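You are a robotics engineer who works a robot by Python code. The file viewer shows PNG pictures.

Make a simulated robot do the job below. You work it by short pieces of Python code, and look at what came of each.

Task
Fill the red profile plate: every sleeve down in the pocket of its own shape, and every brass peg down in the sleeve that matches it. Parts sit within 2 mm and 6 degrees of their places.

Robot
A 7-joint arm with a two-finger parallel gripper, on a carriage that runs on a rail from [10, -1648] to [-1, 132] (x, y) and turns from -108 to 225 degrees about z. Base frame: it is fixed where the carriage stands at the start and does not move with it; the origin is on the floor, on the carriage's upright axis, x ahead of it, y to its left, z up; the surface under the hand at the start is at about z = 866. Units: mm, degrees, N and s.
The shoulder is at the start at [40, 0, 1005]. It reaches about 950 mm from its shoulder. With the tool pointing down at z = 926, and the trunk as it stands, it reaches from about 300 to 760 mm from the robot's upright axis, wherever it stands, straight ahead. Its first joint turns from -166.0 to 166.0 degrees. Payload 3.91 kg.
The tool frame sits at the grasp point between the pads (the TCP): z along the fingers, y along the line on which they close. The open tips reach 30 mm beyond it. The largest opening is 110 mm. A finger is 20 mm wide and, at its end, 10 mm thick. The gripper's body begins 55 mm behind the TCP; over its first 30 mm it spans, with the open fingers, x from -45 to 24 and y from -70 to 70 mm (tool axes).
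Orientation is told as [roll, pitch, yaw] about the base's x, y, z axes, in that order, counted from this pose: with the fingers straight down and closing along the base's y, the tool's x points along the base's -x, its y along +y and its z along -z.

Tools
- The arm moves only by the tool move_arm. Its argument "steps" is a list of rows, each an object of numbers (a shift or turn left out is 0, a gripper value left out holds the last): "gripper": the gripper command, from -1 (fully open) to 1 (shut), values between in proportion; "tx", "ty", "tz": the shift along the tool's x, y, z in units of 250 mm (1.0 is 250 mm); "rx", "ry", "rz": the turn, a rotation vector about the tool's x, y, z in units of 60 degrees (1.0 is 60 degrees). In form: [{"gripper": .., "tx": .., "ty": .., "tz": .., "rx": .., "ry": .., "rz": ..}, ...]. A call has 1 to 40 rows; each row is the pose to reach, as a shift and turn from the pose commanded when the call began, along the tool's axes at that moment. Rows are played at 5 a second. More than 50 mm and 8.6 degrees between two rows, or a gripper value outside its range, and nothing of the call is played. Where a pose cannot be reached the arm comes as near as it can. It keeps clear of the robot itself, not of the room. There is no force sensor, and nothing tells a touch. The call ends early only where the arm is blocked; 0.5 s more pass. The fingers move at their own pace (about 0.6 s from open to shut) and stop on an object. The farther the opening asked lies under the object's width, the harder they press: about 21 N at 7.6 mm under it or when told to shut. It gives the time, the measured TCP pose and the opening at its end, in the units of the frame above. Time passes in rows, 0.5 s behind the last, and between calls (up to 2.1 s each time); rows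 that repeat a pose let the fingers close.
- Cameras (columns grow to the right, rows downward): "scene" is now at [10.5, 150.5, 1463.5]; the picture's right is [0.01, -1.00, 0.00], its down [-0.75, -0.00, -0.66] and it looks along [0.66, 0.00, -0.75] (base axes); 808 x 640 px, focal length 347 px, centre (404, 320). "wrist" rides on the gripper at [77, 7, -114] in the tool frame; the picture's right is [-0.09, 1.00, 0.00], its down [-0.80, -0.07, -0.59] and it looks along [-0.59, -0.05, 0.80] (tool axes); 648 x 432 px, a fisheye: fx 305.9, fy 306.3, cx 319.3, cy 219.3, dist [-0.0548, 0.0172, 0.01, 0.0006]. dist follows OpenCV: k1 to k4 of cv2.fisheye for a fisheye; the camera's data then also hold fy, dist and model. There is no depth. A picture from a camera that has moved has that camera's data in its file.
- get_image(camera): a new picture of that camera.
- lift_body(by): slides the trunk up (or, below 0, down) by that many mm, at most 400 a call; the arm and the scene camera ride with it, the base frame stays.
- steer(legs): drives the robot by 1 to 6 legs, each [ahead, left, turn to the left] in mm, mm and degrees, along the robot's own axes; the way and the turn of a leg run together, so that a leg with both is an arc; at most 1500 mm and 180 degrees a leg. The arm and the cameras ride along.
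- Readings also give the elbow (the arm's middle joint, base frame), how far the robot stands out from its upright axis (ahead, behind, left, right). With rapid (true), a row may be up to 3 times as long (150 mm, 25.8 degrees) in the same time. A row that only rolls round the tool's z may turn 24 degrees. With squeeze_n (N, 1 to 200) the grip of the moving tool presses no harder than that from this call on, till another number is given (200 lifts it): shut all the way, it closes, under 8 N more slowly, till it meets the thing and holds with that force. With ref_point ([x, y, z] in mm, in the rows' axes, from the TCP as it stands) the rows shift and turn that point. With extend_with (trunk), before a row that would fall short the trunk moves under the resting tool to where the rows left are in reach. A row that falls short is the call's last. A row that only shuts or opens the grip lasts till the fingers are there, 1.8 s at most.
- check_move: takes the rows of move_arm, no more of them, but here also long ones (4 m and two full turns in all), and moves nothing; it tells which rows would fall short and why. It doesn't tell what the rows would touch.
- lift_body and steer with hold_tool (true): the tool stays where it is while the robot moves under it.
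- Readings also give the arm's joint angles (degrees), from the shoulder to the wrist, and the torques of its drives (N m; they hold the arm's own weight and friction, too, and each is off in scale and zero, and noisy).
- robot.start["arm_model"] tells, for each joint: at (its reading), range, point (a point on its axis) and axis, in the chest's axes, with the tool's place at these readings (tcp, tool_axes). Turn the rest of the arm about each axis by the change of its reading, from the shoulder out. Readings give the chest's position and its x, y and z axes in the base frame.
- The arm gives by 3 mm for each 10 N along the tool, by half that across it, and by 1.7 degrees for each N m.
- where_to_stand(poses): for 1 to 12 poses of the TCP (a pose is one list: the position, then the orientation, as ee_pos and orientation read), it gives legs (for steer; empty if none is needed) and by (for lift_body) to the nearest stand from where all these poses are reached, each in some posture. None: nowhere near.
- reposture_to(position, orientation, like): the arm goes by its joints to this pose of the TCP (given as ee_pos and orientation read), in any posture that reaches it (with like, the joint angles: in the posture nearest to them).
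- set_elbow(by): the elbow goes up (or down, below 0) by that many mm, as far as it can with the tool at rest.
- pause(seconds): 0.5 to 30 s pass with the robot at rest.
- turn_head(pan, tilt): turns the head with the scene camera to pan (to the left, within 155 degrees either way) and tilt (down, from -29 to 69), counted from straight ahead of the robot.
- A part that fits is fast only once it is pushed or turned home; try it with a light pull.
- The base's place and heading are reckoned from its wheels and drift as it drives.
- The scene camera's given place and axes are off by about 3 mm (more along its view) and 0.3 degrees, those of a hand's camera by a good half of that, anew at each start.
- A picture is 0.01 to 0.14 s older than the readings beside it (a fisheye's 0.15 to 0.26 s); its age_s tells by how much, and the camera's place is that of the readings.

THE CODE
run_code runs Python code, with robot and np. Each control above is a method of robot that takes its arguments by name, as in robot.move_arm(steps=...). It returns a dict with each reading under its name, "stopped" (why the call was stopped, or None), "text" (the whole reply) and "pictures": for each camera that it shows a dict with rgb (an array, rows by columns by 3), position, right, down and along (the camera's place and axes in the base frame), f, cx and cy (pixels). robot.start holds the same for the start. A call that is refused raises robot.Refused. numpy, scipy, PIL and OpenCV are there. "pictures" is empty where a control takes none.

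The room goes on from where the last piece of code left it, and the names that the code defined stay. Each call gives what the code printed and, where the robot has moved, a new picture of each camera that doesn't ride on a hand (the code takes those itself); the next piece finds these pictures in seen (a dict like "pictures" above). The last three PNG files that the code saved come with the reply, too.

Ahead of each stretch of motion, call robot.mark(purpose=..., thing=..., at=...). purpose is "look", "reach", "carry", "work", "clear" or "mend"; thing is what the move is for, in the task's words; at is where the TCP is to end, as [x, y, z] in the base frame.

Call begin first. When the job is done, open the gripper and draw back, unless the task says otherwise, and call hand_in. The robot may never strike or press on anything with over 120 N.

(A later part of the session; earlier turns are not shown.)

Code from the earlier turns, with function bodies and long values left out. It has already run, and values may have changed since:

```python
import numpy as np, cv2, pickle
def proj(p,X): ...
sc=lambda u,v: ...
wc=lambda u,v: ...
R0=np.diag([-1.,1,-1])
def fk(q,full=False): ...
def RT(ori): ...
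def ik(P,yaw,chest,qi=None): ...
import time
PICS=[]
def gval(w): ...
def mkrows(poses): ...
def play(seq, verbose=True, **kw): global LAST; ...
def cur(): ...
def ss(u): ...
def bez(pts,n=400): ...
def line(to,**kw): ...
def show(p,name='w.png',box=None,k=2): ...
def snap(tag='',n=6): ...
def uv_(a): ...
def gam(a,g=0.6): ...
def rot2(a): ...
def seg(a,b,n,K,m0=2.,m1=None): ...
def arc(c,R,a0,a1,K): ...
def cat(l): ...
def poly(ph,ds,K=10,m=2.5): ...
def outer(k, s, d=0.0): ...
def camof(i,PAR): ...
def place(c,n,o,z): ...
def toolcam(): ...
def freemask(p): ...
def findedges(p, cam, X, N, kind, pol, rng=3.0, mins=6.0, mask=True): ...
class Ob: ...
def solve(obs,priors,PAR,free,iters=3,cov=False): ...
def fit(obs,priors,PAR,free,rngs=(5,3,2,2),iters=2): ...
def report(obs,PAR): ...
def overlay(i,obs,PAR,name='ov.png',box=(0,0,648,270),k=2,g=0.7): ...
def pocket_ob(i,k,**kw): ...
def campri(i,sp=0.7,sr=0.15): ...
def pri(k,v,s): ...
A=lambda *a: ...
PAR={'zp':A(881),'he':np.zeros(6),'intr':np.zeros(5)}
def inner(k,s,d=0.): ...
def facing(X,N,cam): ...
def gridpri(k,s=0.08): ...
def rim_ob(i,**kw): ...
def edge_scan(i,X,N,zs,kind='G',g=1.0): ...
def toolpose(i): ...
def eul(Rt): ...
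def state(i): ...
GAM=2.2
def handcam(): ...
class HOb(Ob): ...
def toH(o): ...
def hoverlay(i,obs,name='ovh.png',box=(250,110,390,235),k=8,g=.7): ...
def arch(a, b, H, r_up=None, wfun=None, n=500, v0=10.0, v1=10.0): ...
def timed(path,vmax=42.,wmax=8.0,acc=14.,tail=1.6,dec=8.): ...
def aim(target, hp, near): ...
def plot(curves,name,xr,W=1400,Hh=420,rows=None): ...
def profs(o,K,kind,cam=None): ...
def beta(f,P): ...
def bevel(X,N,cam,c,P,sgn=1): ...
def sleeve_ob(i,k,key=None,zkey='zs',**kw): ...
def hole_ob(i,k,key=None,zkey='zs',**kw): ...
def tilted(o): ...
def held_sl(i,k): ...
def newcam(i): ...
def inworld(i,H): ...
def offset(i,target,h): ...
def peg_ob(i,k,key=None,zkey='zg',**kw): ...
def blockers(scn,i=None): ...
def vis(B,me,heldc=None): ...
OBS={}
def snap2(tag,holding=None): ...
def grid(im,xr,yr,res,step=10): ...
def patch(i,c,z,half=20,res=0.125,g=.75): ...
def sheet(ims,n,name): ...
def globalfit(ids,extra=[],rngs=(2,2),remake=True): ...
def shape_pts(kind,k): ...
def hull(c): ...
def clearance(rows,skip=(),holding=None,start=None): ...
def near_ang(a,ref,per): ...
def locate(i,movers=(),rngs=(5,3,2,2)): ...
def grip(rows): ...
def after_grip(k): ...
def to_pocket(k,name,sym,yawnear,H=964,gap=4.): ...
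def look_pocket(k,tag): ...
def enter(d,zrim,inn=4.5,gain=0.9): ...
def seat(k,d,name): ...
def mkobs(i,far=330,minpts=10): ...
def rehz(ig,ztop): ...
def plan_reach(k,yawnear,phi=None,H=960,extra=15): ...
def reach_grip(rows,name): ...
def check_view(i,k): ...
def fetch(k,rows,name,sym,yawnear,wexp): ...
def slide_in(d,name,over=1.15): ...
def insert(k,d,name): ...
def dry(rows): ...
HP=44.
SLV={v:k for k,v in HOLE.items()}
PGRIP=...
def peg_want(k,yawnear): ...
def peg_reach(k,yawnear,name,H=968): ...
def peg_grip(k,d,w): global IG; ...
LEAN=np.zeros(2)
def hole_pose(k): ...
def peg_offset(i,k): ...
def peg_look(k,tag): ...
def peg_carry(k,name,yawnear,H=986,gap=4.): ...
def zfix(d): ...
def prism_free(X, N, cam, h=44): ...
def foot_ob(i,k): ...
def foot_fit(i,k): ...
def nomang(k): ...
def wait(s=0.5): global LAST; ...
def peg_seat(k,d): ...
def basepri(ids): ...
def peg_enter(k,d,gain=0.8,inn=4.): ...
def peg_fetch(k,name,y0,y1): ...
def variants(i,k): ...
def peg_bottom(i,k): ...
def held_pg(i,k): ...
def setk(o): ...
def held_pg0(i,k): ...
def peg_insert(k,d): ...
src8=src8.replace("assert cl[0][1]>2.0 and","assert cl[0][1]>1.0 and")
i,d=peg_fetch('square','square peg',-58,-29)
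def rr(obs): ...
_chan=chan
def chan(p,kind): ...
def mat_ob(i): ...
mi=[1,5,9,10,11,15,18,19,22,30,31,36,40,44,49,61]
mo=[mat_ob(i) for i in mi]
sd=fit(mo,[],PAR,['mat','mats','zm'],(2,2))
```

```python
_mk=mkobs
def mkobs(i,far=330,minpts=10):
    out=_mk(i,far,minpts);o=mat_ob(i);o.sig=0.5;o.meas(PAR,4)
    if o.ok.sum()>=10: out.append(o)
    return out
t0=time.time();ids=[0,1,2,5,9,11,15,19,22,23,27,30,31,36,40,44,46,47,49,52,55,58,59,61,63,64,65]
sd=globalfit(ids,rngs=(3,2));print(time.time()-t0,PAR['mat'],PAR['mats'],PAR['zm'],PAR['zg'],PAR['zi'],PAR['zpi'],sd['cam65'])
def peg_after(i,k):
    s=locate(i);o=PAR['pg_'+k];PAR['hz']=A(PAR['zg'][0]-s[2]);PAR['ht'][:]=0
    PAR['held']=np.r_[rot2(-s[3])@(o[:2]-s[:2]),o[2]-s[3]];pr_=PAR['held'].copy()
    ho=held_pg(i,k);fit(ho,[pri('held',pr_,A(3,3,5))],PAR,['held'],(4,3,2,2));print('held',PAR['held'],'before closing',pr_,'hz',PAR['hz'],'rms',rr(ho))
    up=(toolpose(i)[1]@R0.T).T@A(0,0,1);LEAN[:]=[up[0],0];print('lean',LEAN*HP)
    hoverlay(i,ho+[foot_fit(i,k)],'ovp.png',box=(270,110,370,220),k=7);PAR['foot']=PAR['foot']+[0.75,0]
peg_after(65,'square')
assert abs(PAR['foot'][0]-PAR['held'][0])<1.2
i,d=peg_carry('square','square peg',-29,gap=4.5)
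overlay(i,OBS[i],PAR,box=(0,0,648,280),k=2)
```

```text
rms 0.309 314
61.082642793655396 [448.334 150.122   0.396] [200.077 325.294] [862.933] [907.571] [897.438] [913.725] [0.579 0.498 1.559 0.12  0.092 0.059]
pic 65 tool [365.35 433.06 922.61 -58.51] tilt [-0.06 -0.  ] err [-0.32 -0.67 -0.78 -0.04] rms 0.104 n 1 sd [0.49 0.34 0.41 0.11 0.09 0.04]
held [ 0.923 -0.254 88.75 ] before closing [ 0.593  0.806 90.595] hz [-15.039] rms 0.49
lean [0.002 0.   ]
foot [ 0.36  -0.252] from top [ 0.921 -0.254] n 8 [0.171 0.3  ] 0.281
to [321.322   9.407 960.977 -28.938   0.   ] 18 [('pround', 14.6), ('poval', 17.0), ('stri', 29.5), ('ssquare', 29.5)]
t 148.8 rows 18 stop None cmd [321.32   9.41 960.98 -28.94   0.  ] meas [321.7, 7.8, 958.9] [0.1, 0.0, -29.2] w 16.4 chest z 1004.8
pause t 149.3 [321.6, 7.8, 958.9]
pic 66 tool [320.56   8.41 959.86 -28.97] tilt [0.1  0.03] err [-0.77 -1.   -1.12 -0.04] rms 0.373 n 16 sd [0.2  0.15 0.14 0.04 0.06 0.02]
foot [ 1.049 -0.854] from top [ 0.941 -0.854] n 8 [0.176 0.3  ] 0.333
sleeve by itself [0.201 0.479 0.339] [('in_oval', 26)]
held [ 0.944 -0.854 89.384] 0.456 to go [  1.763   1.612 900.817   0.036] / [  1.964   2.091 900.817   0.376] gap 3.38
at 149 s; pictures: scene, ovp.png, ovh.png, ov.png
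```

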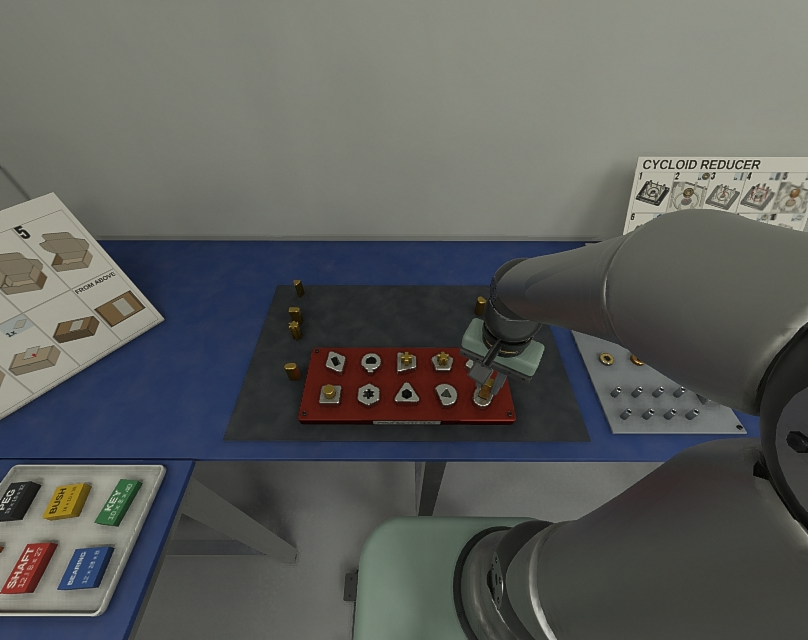

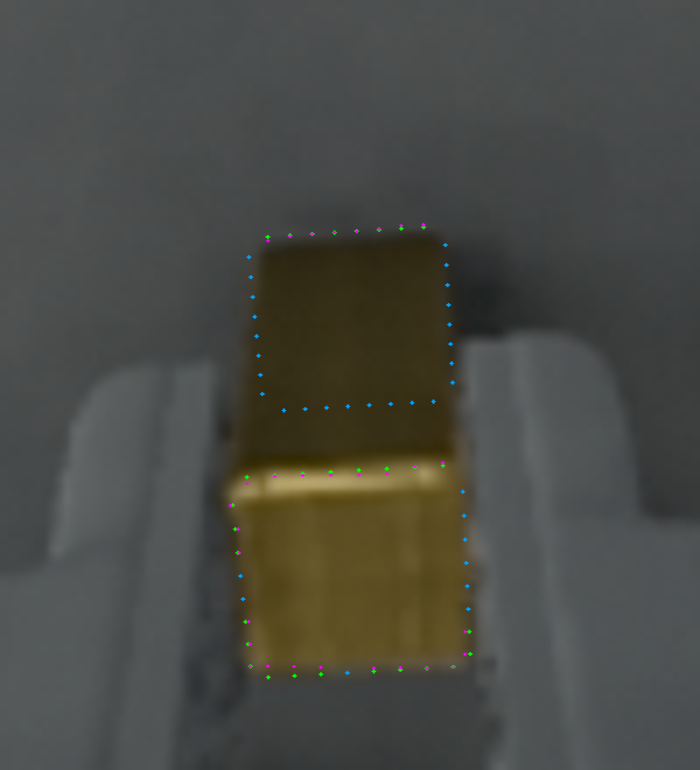

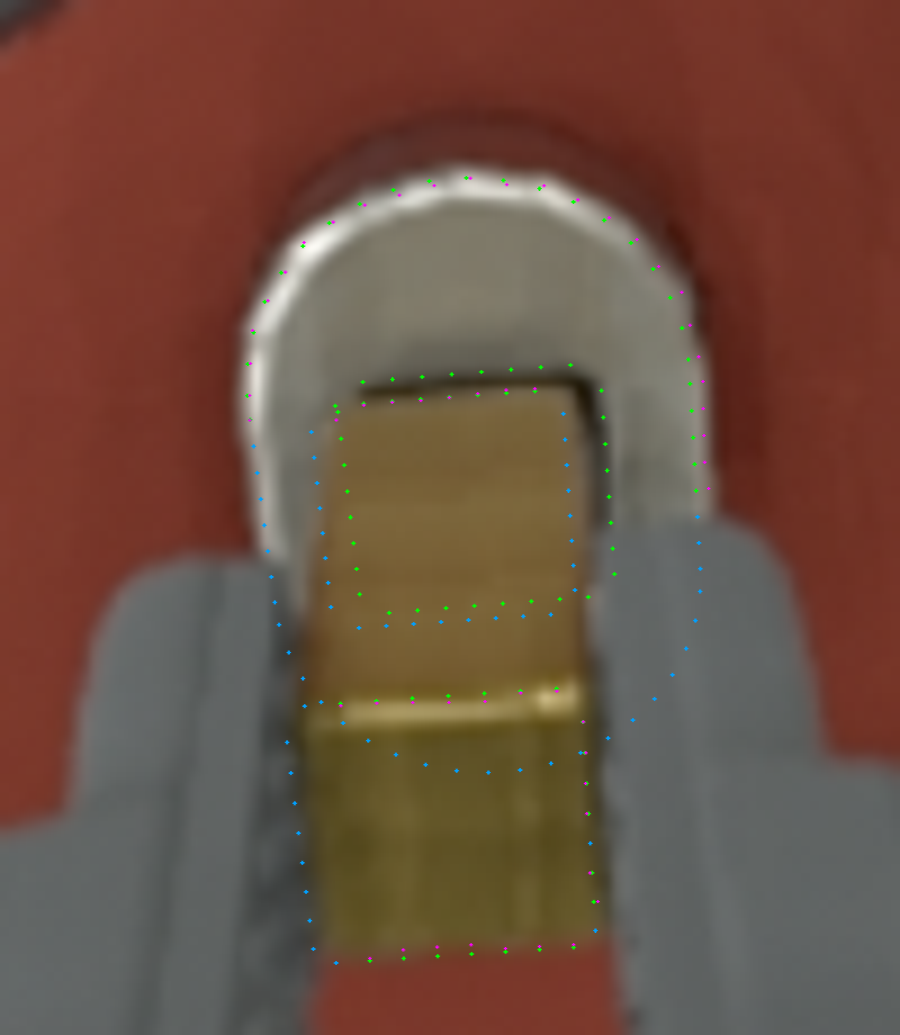

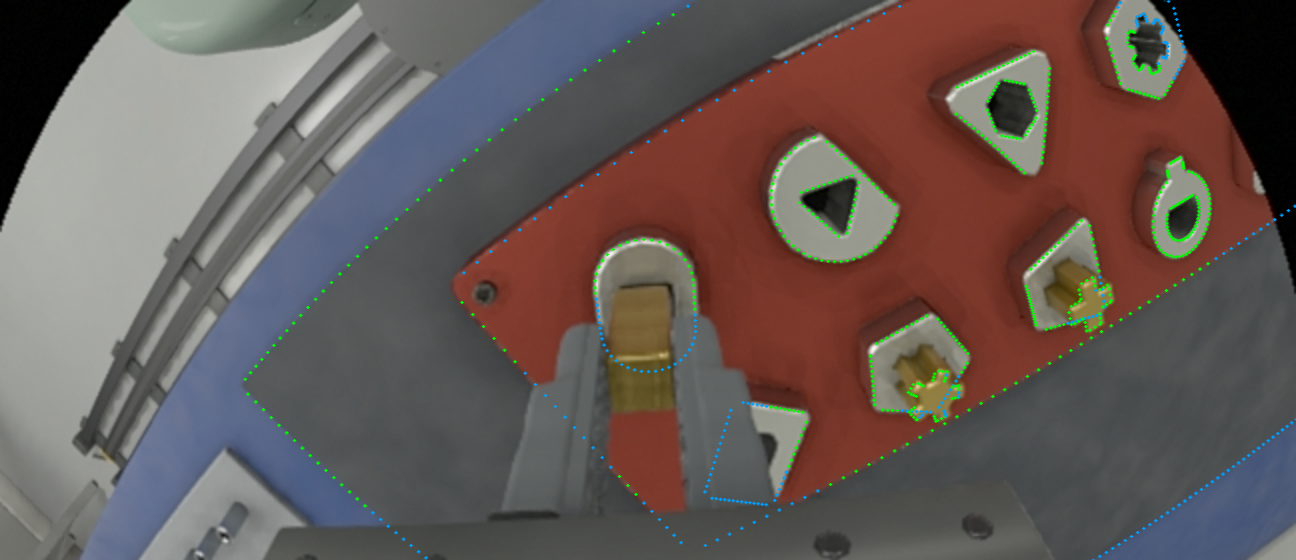

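```python
YC=-0.1
def ynom(k):
    off=PGRIP[k][1]
    if off==0: return YC
    a=PAR['held'][2];ph=min(PGRIP[k][0],key=lambda f:abs(np.cos(np.radians(a+f))));return YC-off*np.sin(np.radians(a+ph))
src8=src8.replace("fit(ho,[pri('held',h0,A(3,3,.1 if k=='round' else 5))]","h0[1]=ynom(k);fit(ho,[pri('held',h0,A(3,.06 if PGRIP[k][1]==0 else .25,.1 if k=='round' else 1))]")
src8=src8.replace("fit(ho,[pri('held',pr_,A(3,3,.1 if k=='round' else 5))]","fit(ho,[pri('held',A(pr_[0],ynom(k),pr_[2]),A(3,.06 if PGRIP[k][1]==0 else .25,.1 if k=='round' else 2))]");exec(src8)
PAR['held'][1]=YC;PAR['foot'][1]=YC;print(peg_offset(66,'square'))
i,d,ok=peg_insert('square',A(1.52,1.17,d[2],0.1))
```

```text
[  1.397   0.952 900.819   0.036]
t 151.0 rows 6 stop None cmd [322.54  10.34 951.78 -28.86   0.  ] meas [321.7, 10.0, 950.5] [0.1, -0.1, -29.2] w 16.4 chest z 1004.8
pic 67 tool [322.16   9.66 951.02 -28.96] tilt [0.13 0.01] err [-0.37 -0.68 -0.76 -0.11] rms 0.381 n 15 sd [0.2  0.15 0.13 0.04 0.06 0.02]
foot [ 1.613 -0.106] from top [ 0.948 -0.106] n 1 [0.832 0.3  ] 0.775
sleeve by itself [ 0.186  0.508 -0.112] [('in_oval', 26)]
held [ 0.95  -0.106 89.539] 0.658 to go [ -0.226  -0.304 891.984   0.027] / [ -0.039   0.204 891.984  -0.085] gap -5.45
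t 152.7 rows 7 stop None cmd [322.46  10.31 932.04 -28.86  28.4 ] meas [323.4, 9.1, 929.5] [-0.1, 0.0, -29.2] w 28.4 chest z 1004.8
pic 68 tool [322.76   9.53 930.61 -29.  ] tilt [-0.05  0.06] err [ 0.3  -0.78 -1.43 -0.14] rms 0.403 n 14 sd [0.19 0.16 0.14 0.04 0.07 0.03]
sleeve moved [0.705 0.664 0.662] peg off [ 1.977 -0.496 -0.241]
at 153 s; pictures: scene, ovh.png
```

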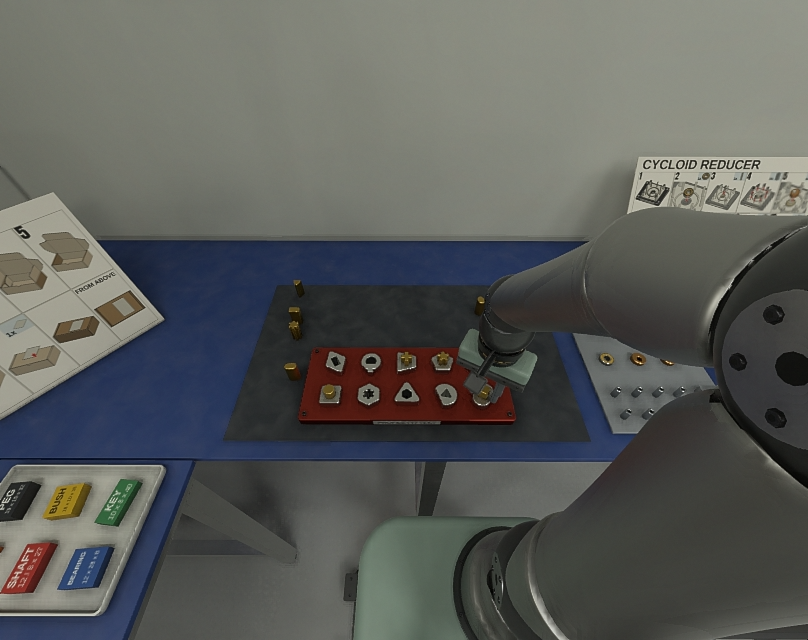

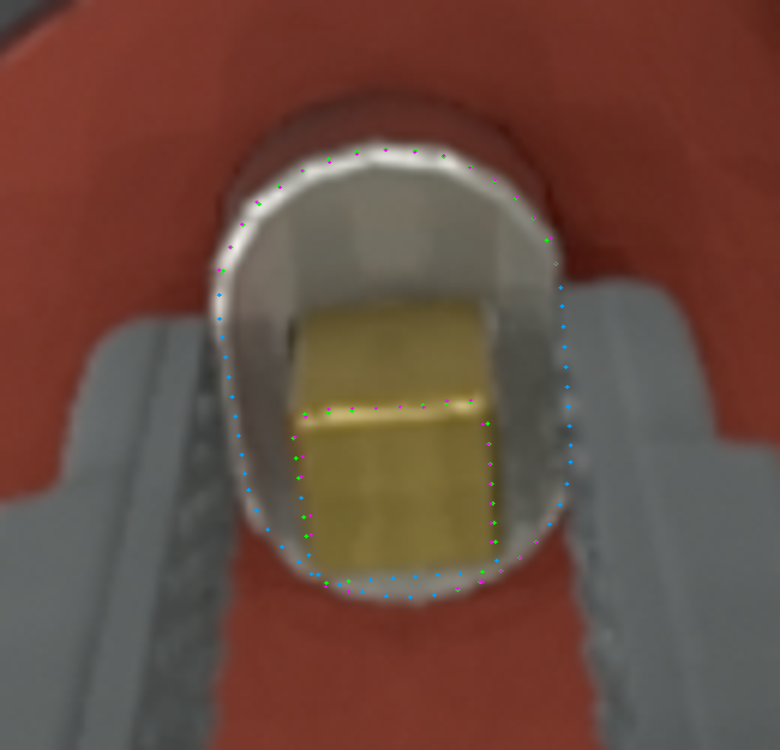

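```python
PAR['zpi'][0]=PAR['zi'][0]-PAR['zs'][0]+PAR['zg'][0];print(PAR['zpi'])
_mk2=mkobs
def mkobs(i,far=330,minpts=10):
    out=[o for o in _mk2(i,far,minpts) if not o.name.startswith('pin_')];OBS[i]=out;return out
for k in ('cross','star5','round','square'): PAR['pin_'+k][:2]=hole_pose(k)[:2]
i,d=peg_fetch('D','D peg',36,-90)
overlay(i,OBS[i],PAR,box=(0,0,648,280),k=2)
```

```text
[915.414]
D to [554.299 -16.46  942.071  35.14   32.3  ] 15 [('psquare', 4.6), ('soval', 4.6), ('pD', 6.7), ('sD', 18.8)]
t 156.0 rows 15 stop None cmd [554.3  -16.46 942.07  35.14  32.3 ] meas [555.0, -17.3, 941.3] [0.3, 0.1, 35.0] w 32.3 chest z 1004.8
pic 69 tool [553.99 -17.31 941.7   35.05] tilt [0.23 0.05] err [-0.31 -0.85 -0.37 -0.09] rms 0.329 n 5 sd [0.24 0.26 0.13 0.07 0.07 0.03]
peg [555.405 -18.418 -55.137] was [555.623 -18.341 -54.86 ]
to go [  0.096   0.78  -18.627  -0.188]
t 157.5 rows 6 stop None cmd [554.39 -15.76 923.37  34.95   0.  ] meas [555.9, -16.8, 924.6] [0.3, 0.1, 35.0] w 15.9 chest z 1004.8
pic 70 tool [553.84 -16.08 923.67  35.05] tilt [0.18 0.05] err [-0.55 -0.32  0.3   0.1 ] rms 0.3 n 6 sd [0.21 0.2  0.12 0.05 0.06 0.03]
held [  0.103  -2.09  -90.899] before closing [ -0.06   -2.81  -90.185] hz [-16.096] rms 0.539 width 15.9 expected 16.3
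lean [-0.039  0.   ]
foot [-0.545 -2.392] from top [ 0.141 -2.09 ] n 11 [0.181 0.224] 0.351
to [395.374 219.875 962.034 -89.548   0.   ] 22 [('pcross', 21.7), ('strap', 28.5), ('srhomb', 39.2), ('shex', 41.5)]
t 162.1 rows 22 stop None cmd [395.37 219.87 962.03 -89.55   0.  ] meas [395.2, 220.2, 961.7] [-0.1, 0.0, -90.0] w 15.9 chest z 1004.8
pause t 162.6 [395.2, 220.1, 961.9]
pic 71 tool [394.76 219.32 962.09 -89.69] tilt [-0.14  0.  ] err [-0.62 -0.55  0.06 -0.14] rms 0.426 n 10 sd [0.14 0.24 0.14 0.07 0.04 0.04]
foot [-0.069 -2.63 ] from top [ 0.142 -2.358] n 11 [0.181 0.213] 0.298
sleeve by itself [0.381 0.494 0.6  ] [('in_key', 38)]
held [  0.103  -2.358 -90.74 ] 0.544 to go [  1.644   0.559 902.      0.144] / [  2.024   1.053 902.      0.744] gap 4.56
at 163 s; pictures: scene, ovp.png, ovh.png, ov.png
```

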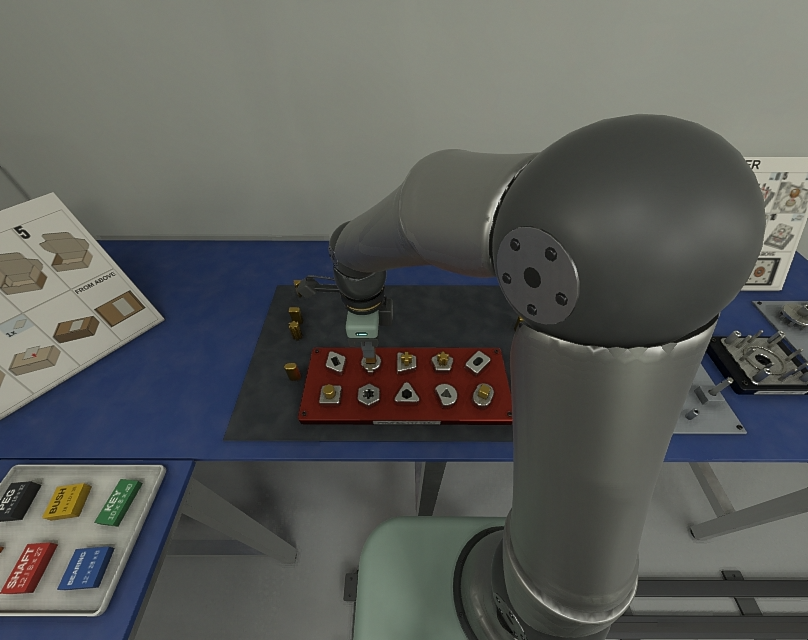

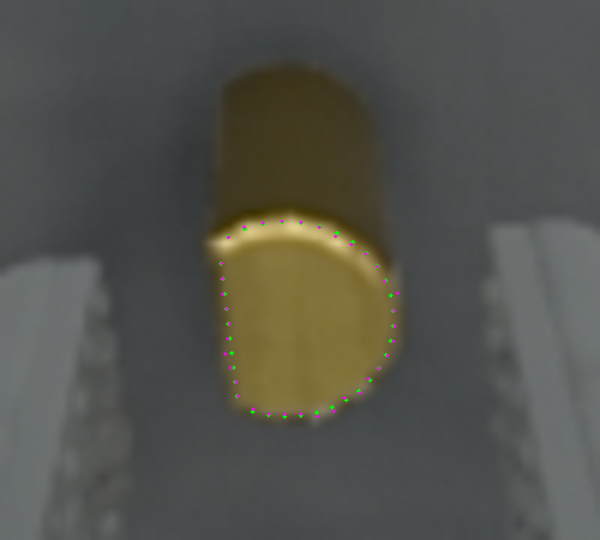

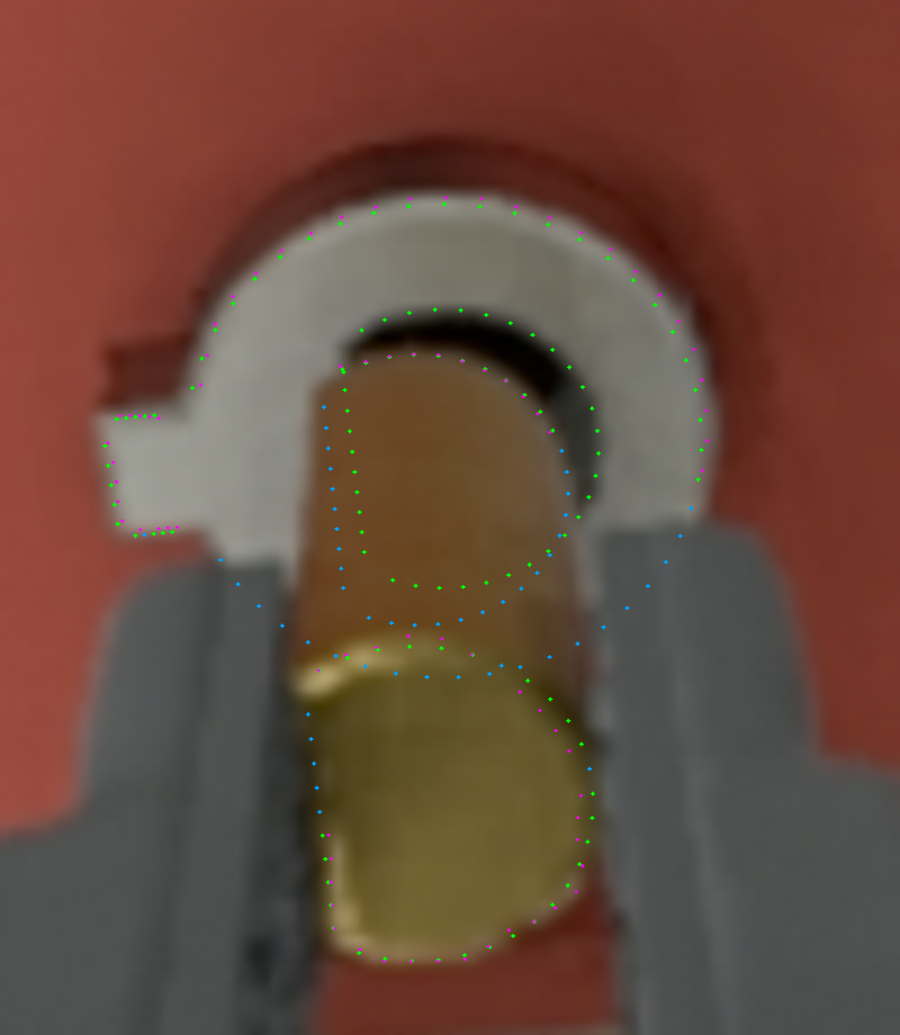

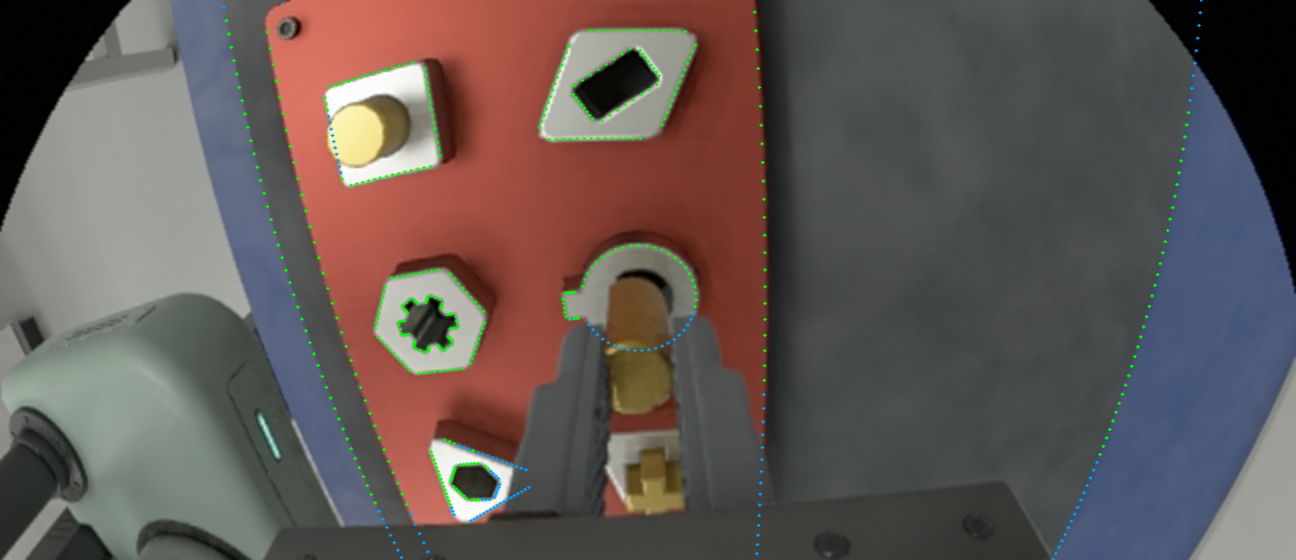

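```python
def hole_direct(i,k):
    s=SLV[k];key='in_'+s;old=PAR[key].copy();hc=handcam();b=peg_bottom(i,k);X,N=b.fn(PAR,hc);Xt=X.copy();Xt[:,2]=PAR['hz'][0]
    m=np.zeros((432*4,648*4),np.uint8)
    for u in np.linspace(0,1,40): cv2.fillPoly(m,[np.round((proj(hc,X+(Xt-X)*u)+.5)*4).astype(np.int32)],1)
    D=cv2.distanceTransform(1-m,cv2.DIST_L2,5)/4
    def sel(X,N,cam):
        u=np.round((proj(cam,X)+.5)*4).astype(int);return D[u[:,1],u[:,0]]>2.6
    o=hole_ob(i,s,key,'zi',sel=sel,sig=0.35,mins=8)
    sd=fit([o],[pri(key,old,A(.4,.4,.3))],PAR,[key],(2,1.5));dd=PAR[key]-old;PAR[key]=old;print('hole edge says',dd,'n',o.ok.sum(),sd[key]);return dd
dd=hole_direct(71,'D');d0=peg_offset(71,'D');d=d0.copy();d[:2]+=0.6*dd[:2]+0.3*A(.38,.49);d[3]=0.3;print(d)
i,d,ok=peg_insert('D',d)
```

```text
hole edge says [0.42  0.274 0.001] n 16 [0.144 0.142 0.3  ]
[  2.01   0.87 902.     0.3 ]
t 164.3 rows 6 stop None cmd [396.98 220.57 952.83 -89.31   0.  ] meas [397.4, 220.3, 951.5] [-0.3, 0.0, -89.3] w 15.9 chest z 1004.8
pic 72 tool [396.85 220.06 952.78 -89.18] tilt [-0.18 -0.05] err [-0.13 -0.51 -0.05  0.13] rms 0.431 n 10 sd [0.13 0.22 0.14 0.07 0.03 0.04]
foot [ 0.202 -2.462] from top [ 0.14  -2.459] n 1 [0.452 0.298] 0.021
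sleeve by itself [0.207 0.537 1.141] [('in_key', 32)]
held [  0.101  -2.459 -90.494] 0.59 to go [ -0.375  -0.127 892.695  -0.369] / [ -0.169   0.411 892.695   0.772] gap -4.74
t 166.0 rows 7 stop None cmd [396.82 220.66 932.37 -89.31  27.9 ] meas [397.3, 221.0, 931.5] [-0.1, -0.2, -89.3] w 27.9 chest z 1004.8
pic 73 tool [396.91 220.51 931.34 -89.17] tilt [-0.22 -0.31] err [ 0.09 -0.14 -1.03  0.14] rms 0.411 n 9 sd [0.11 0.2  0.13 0.07 0.03 0.04]
sleeve moved [ 0.114  0.628 -0.274] peg off [0. 0. 0.]
at 166 s; pictures: scene, ovh.png
```

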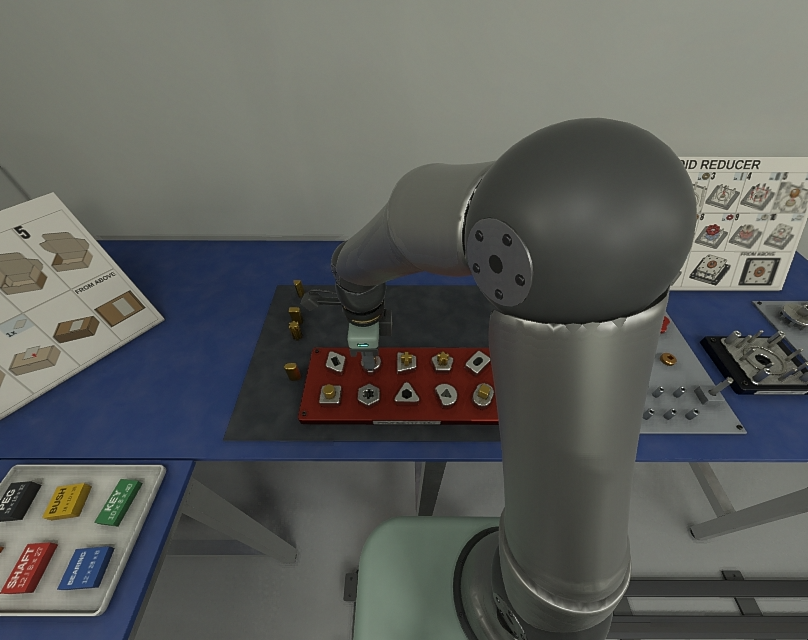

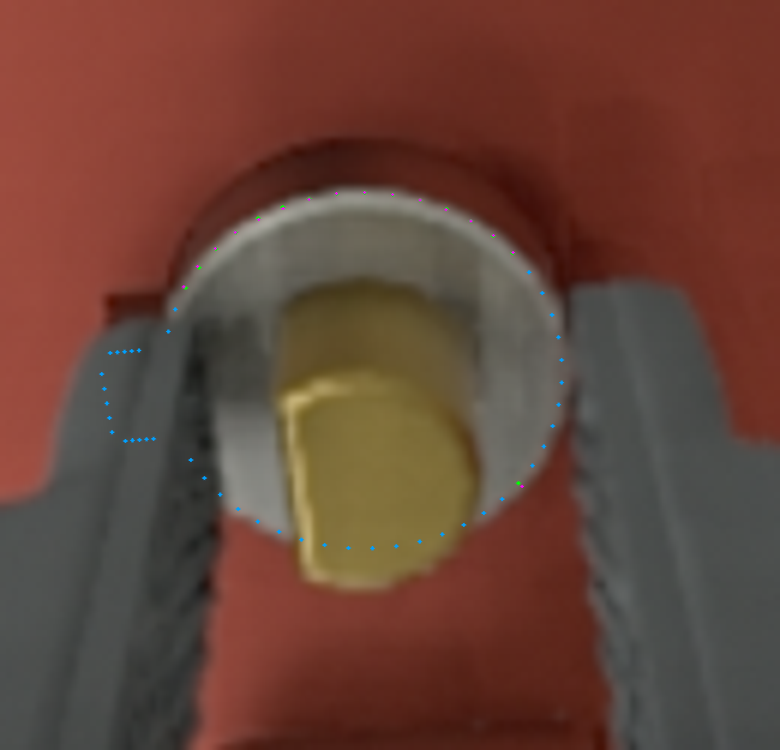

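```python
BIAS=A(0.0,-0.4)
def best(i,k,d):
    dd=hole_direct(i,k);d0=peg_offset(i,k);o=d.copy();o[:2]=d0[:2]+0.6*dd[:2]+0.5*(d[:2]-d0[:2]);o[3]=0.7*d0[3]+0.3*d[3];print('best',o);return o
i,d=peg_fetch('oval','oval peg',-83,-44);d=best(i,'oval',d)
overlay(i,OBS[i],PAR,box=(0,0,648,280),k=2)
```

```text
oval to [375.032 372.347 942.071 -83.588  29.2  ] 11 [('skey', 4.9), ('pD', 5.2), ('poval', 6.6), ('shex', 27.1)]
t 168.6 rows 11 stop None cmd [375.03 372.35 942.07 -83.59  29.2 ] meas [375.3, 371.8, 940.4] [-0.1, 0.1, -83.9] w 29.4 chest z 1004.8
pic 74 tool [374.58 371.12 940.92 -83.77] tilt [-0.14  0.15] err [-0.45 -1.23 -1.15 -0.18] rms 0.316 n 6 sd [0.24 0.27 0.14 0.08 0.05 0.05]
peg [375.026 372.291  97.142] was [374.983 372.341  96.412]
to go [  0.494   1.18  -17.854   0.913]
t 170.4 rows 6 stop None cmd [375.48 373.41 923.37 -82.67   0.  ] meas [375.3, 373.6, 922.6] [-0.2, 0.1, -82.9] w 13.0 chest z 1004.8
pic 75 tool [375.29 373.55 922.47 -82.83] tilt [-0.2   0.08] err [-0.19  0.14 -0.9  -0.16] rms 0.299 n 4 sd [0.23 0.25 0.13 0.08 0.05 0.05]
held [  1.22   -0.067 180.665] before closing [  1.216  -0.418 179.972] hz [-14.899] rms 0.491 width 13.0 expected 13.2
lean [-0.065  0.   ]
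foot [ 0.59  -0.248] from top [ 1.285 -0.067] n 9 [0.187 0.212] 0.317
to [394.391  10.807 960.837 -44.068   0.   ] 16 [('pcross', 11.7), ('pstar5', 11.7), ('pD', 11.7), ('srhomb', 28.5)]
t 173.9 rows 16 stop None cmd [394.39  10.81 960.84 -44.07   0.  ] meas [395.5, 9.9, 960.3] [-0.1, 0.1, -44.3] w 13.0 chest z 1004.8
pause t 174.4 [395.5, 9.9, 960.2]
pic 76 tool [394.11  10.19 959.73 -44.22] tilt [-0.1  -0.08] err [-0.28 -0.62 -1.11 -0.15] rms 0.36 n 8 sd [0.19 0.19 0.13 0.06 0.06 0.04]
foot [ 1.316 -0.256] from top [ 1.456 -0.116] n 9 [0.186 0.197] 0.193
sleeve by itself [0.248 0.386 0.184] [('in_rect', 25)]
held [  1.391  -0.116 180.088] 0.584 to go [  0.255   0.361 900.832   0.155] / [  0.503   0.747 900.832   0.339] gap 3.39
hole edge says [-0.073  0.082 -0.   ] n 8 [0.207 0.174 0.3  ]
best [  0.273   0.507 900.832   0.182]
at 174 s; pictures: scene, ovp.png, ovh.png, ov.png
```

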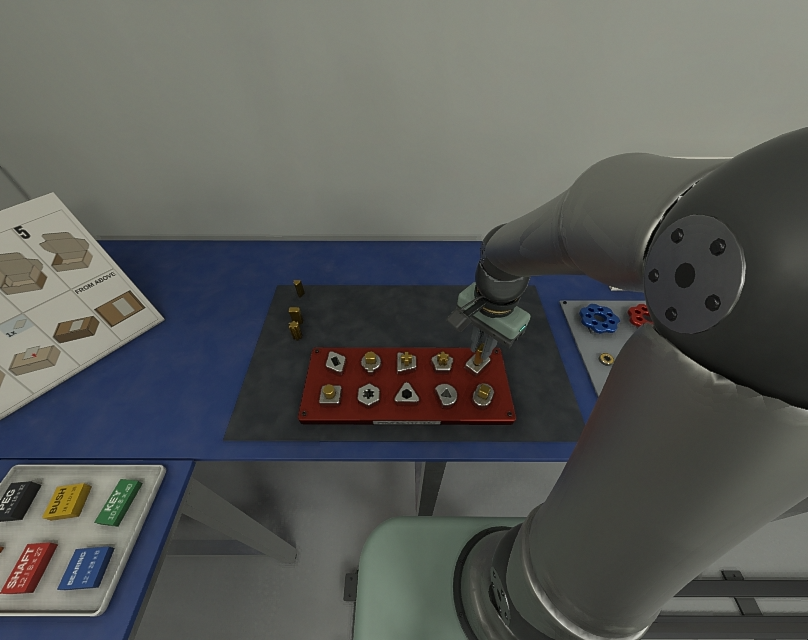

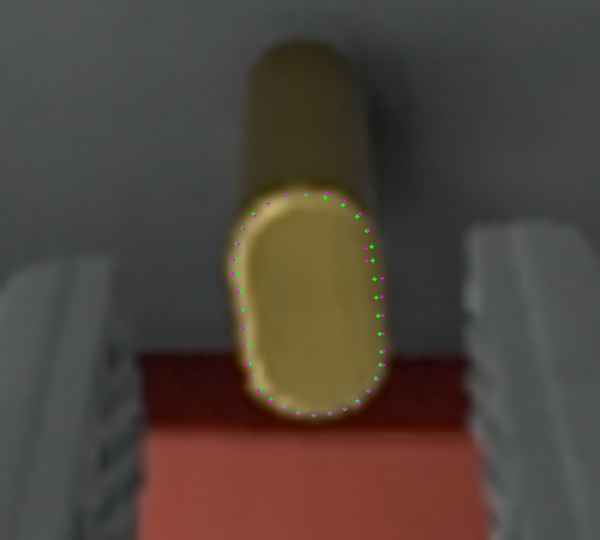

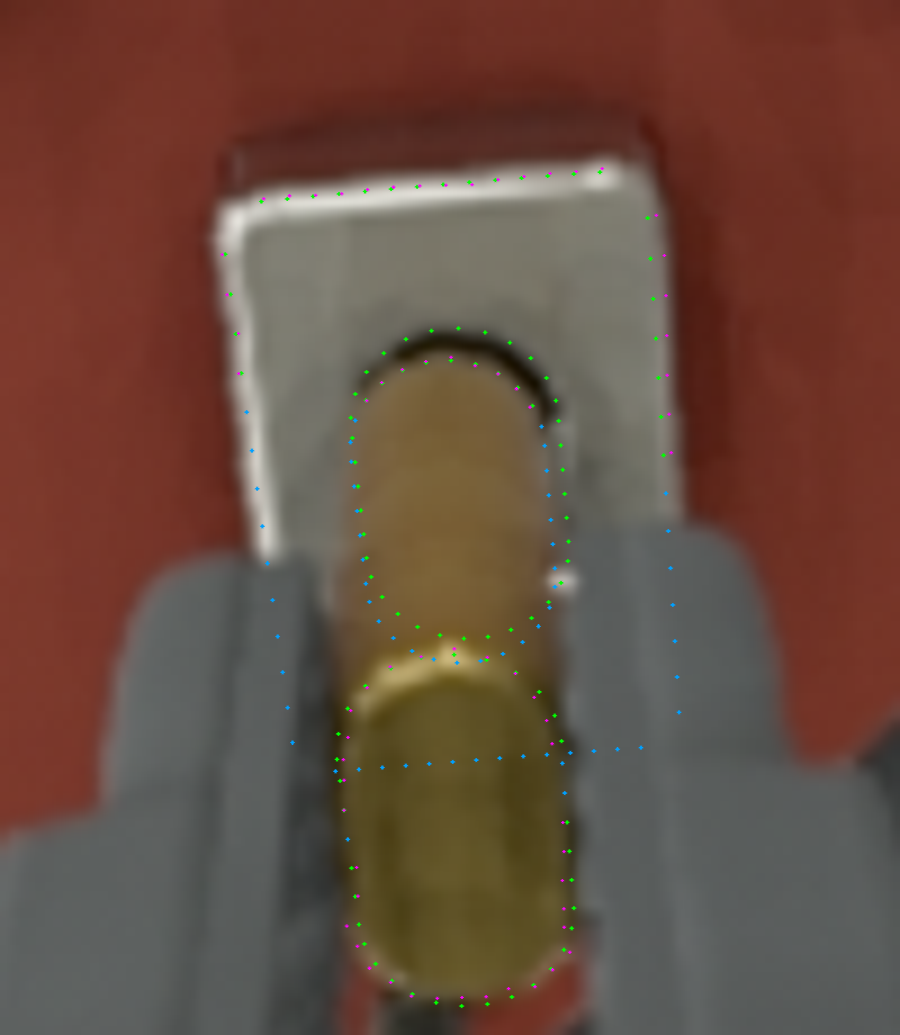

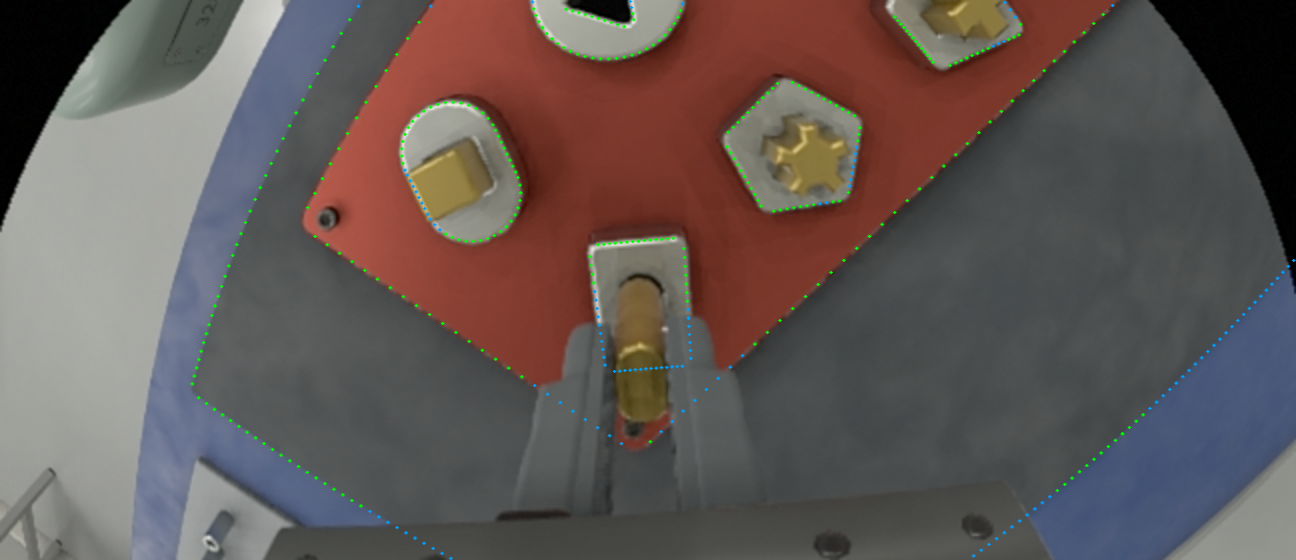

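```python
i,d,ok=peg_insert('oval',d)
```

```text
t 176.1 rows 6 stop None cmd [394.61  11.21 951.63 -43.92   0.  ] meas [395.2, 9.7, 950.5] [-0.1, 0.1, -44.3] w 13.0 chest z 1004.8
pic 77 tool [394.99  11.02 950.57 -44.17] tilt [-0.17 -0.01] err [ 0.38 -0.19 -1.07 -0.24] rms 0.385 n 8 sd [0.17 0.18 0.13 0.06 0.05 0.03]
foot [ 1.807 -0.151] from top [ 1.455 -0.112] n 1 [0.631 0.287] 0.183
sleeve by itself [-0.002  0.577 -0.11 ] [('in_rect', 26)]
held [  1.39   -0.112 179.669] 0.572 to go [ -0.573  -0.478 891.669   0.097] / [ -0.575   0.099 891.669  -0.013] gap -5.77
t 177.8 rows 7 stop None cmd [394.26  11.1  932.2  -43.92  25.  ] meas [395.2, 10.6, 932.6] [-0.2, 0.0, -44.2] w 25.1 chest z 1004.8
pic 78 tool [395.02  10.77 931.61 -43.98] tilt [-0.17 -0.01] err [ 0.75 -0.33 -0.6  -0.05] rms 0.366 n 7 sd [0.14 0.17 0.11 0.06 0.05 0.04]
sleeve moved [ 0.224  0.21  -0.904] peg off [0. 0. 0.]
at 178 s; pictures: scene, ovh.png
```

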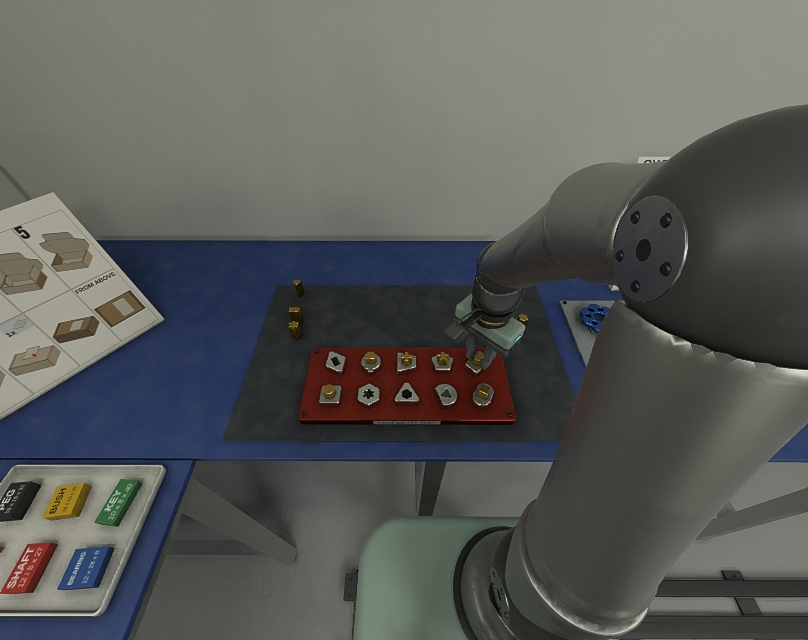

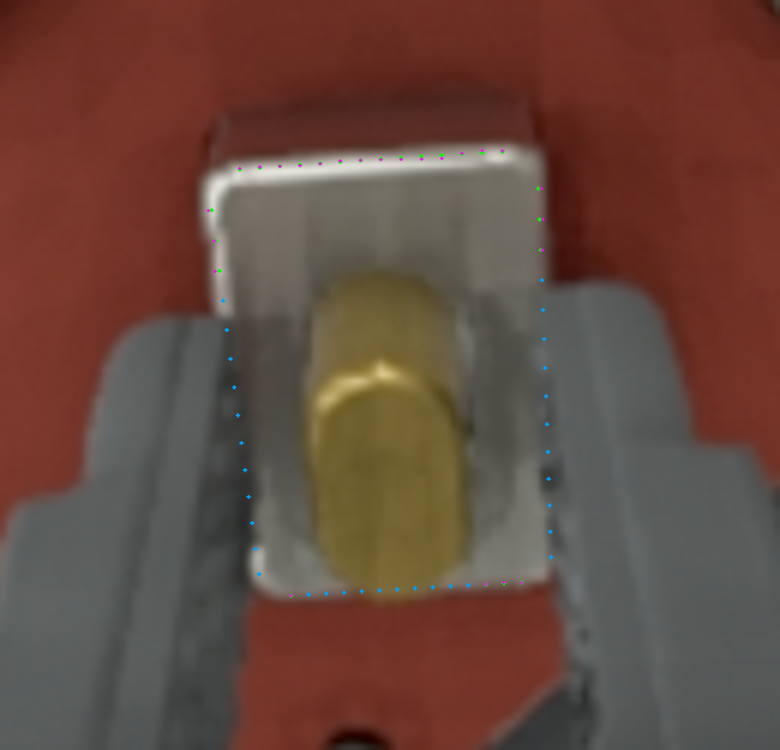

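```python
i,d=peg_fetch('hex','hexagon peg',-55,-60);d=best(i,'hex',d)
overlay(i,OBS[i],PAR,box=(0,0,648,280),k=2)
```

```text
hex to [503.27  -99.835 942.071 -55.223  33.9  ] 11 [('srect', 4.8), ('poval', 5.5), ('phex', 6.6), ('spent', 21.8)]
t 180.3 rows 11 stop None cmd [503.27 -99.84 942.07 -55.22  33.9 ] meas [504.4, -99.6, 941.5] [-0.2, -0.2, -55.2] w 34.0 chest z 1004.8
pic 79 tool [ 503.83 -100.81  942.04  -55.14] tilt [-0.27 -0.28] err [ 0.56 -0.98 -0.03  0.08] rms 0.246 n 2 sd [0.55 0.43 0.27 0.09 0.08 0.07]
peg [ 503.532 -100.188    4.576] was [503.229 -99.864   4.777]
to go [ -0.262   0.654 -18.967  -0.282]
t 181.9 rows 6 stop None cmd [503.03 -99.25 923.37 -55.51   0.  ] meas [503.3, -100.1, 923.5] [0.1, 0.1, -55.6] w 17.4 chest z 1004.8
pic 80 tool [502.81 -99.94 923.26 -55.5 ] tilt [ 0.12 -0.05] err [-0.23 -0.69 -0.11  0.01] rms 0.105 n 1 sd [0.57 0.47 0.35 0.1  0.08 0.09]
held [ 0.508 -0.097 61.225] before closing [ 0.619  0.454 60.075] hz [-15.686] rms 0.572 width 17.4 expected 17.9
lean [0.036 0.   ]
foot [-0.379 -0.144] from top [ 0.472 -0.097] n 12 [0.152 0.199] 0.166
to [322.573 150.217 961.624 -59.809   0.   ] 15 [('pstar5', 10.9), ('poval', 12.1), ('spent', 28.9), ('srect', 28.9)]
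t 185.1 rows 15 stop None cmd [322.57 150.22 961.62 -59.81   0.  ] meas [321.8, 149.8, 962.6] [-0.1, -0.2, -60.1] w 17.4 chest z 1004.8
pause t 185.6 [322.2, 149.6, 961.5]
pic 81 tool [322.51 149.16 961.59 -59.92] tilt [-0.21 -0.34] err [-0.06 -1.05 -0.04 -0.11] rms 0.368 n 9 sd [0.24 0.24 0.16 0.07 0.07 0.03]
foot [ 0.284 -0.162] from top [ 0.551 -0.103] n 12 [0.151 0.198] 0.113
sleeve by itself [0.098 0.284 0.113] [('in_tri', 30)]
held [ 0.587 -0.103 61.327] 0.403 to go [  0.083   0.864 901.907   0.113] / [  0.181   1.148 901.907   0.226] gap 4.47
hole edge says [-0.168 -0.133  0.005] n 13 [0.169 0.146 0.298]
best [  0.007   0.855 901.907   0.13 ]
at 186 s; pictures: scene, ovp.png, ovh.png, ov.png
```

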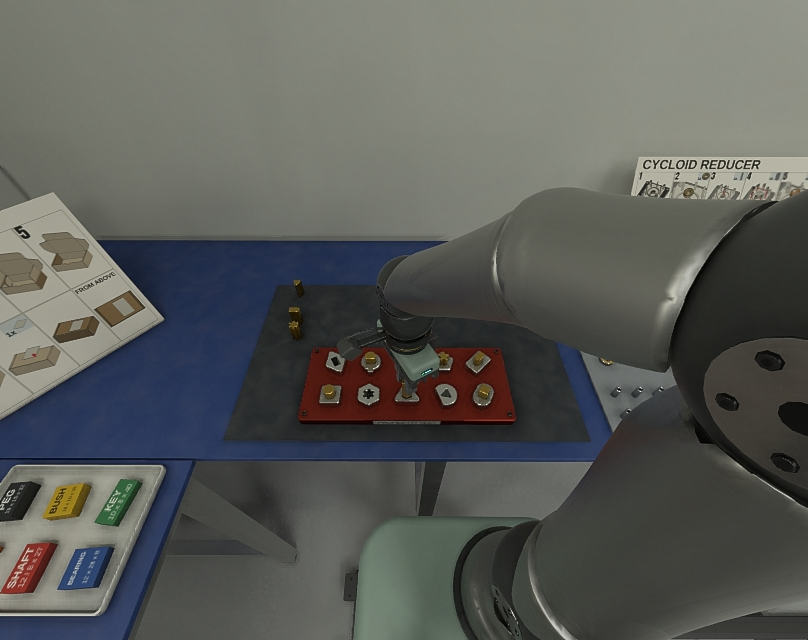

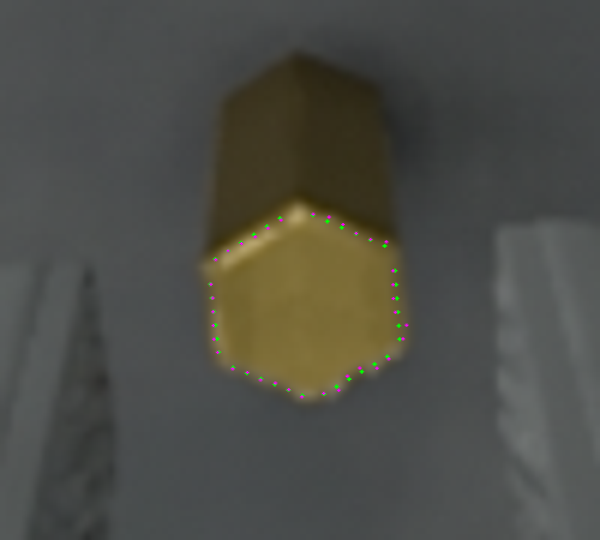

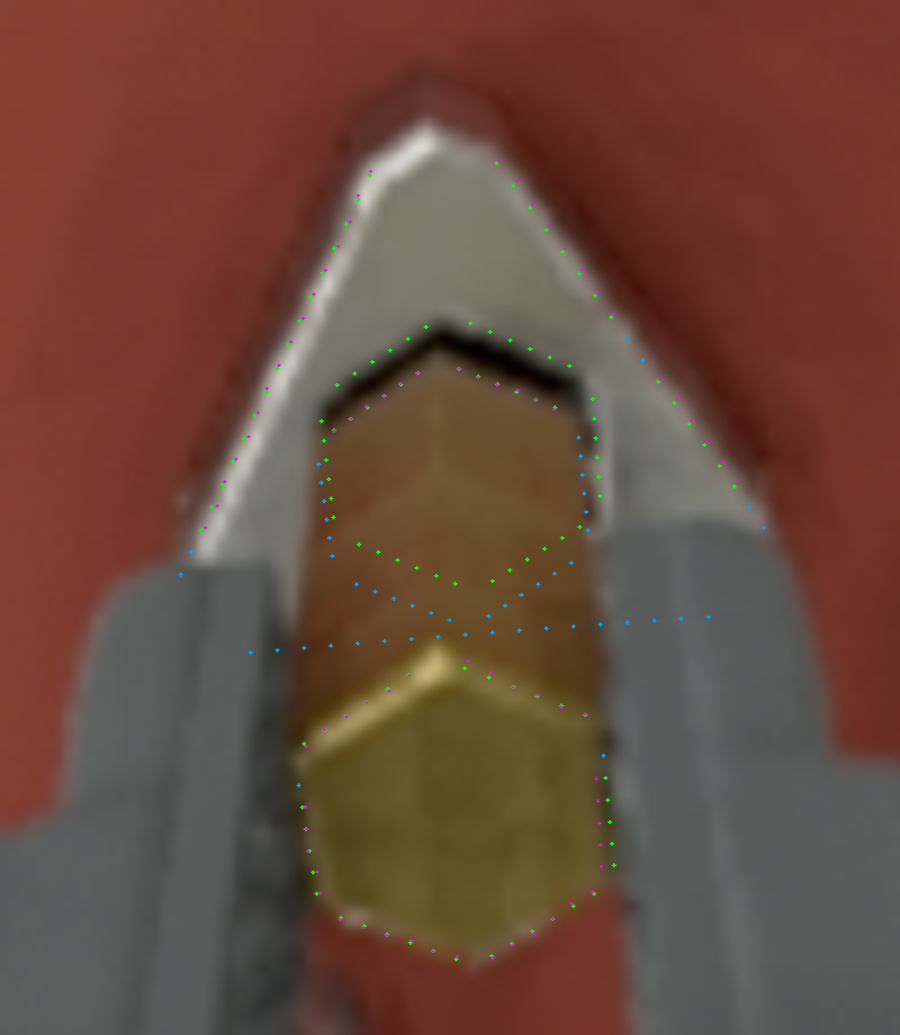

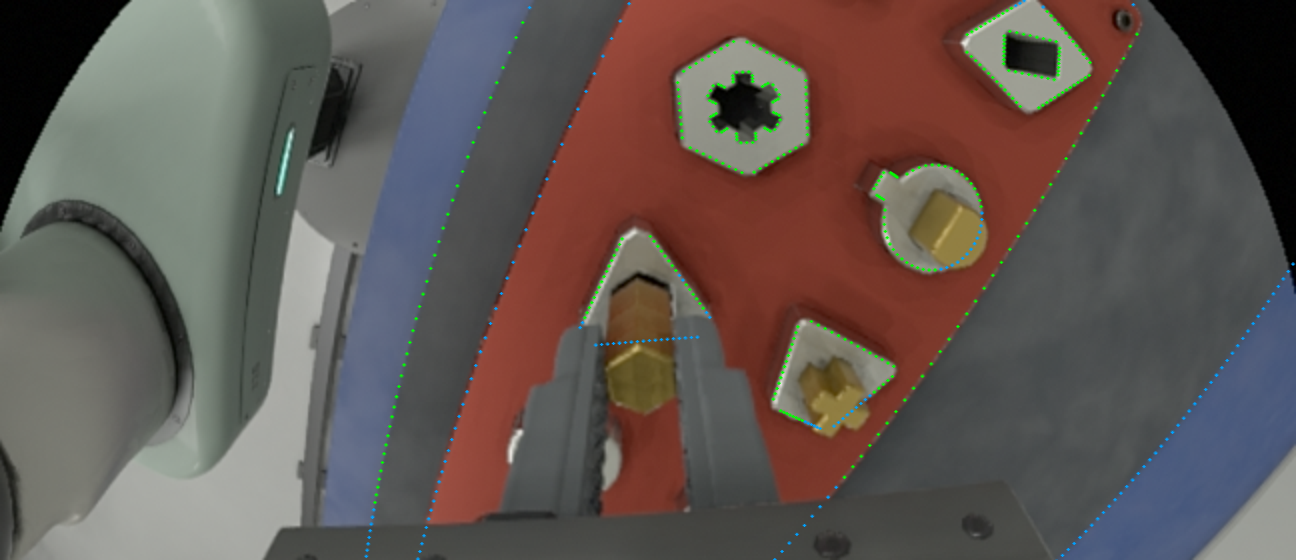

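```python
i,d,ok=peg_insert('hex',d)
```

```text
t 187.0 rows 6 stop None cmd [322.58 150.9  952.42 -59.71   0.  ] meas [323.5, 150.0, 950.7] [-0.1, -0.1, -59.9] w 17.4 chest z 1004.8
pic 82 tool [322.93 150.46 953.52 -59.95] tilt [-0.18 -0.33] err [ 0.36 -0.44  1.1  -0.24] rms 0.39 n 9 sd [0.22 0.23 0.15 0.07 0.07 0.03]
foot [ 2.457 -0.154] from top [ 0.587 -0.102] n 12 [0.155 0.201] 0.194
sleeve by itself [0.243 0.908 0.027] [('in_tri', 26)]
held [ 0.623 -0.102 61.382] 0.424 to go [ -0.364  -0.434 893.844   0.139] / [ -0.121   0.474 893.844   0.165] gap -3.59
t 188.6 rows 7 stop None cmd [322.43 150.91 930.81 -59.71  29.4 ] meas [323.2, 150.8, 930.5] [0.0, -0.2, -59.4] w 29.7 chest z 1004.8
pic 83 tool [322.62 149.89 931.19 -59.38] tilt [-0.16 -0.33] err [ 0.18 -1.02  0.38  0.33] rms 0.395 n 9 sd [0.19 0.2  0.14 0.07 0.07 0.03]
sleeve moved [-0.097  0.229  0.079] peg off [0. 0. 0.]
at 189 s; pictures: scene, ovh.png
```

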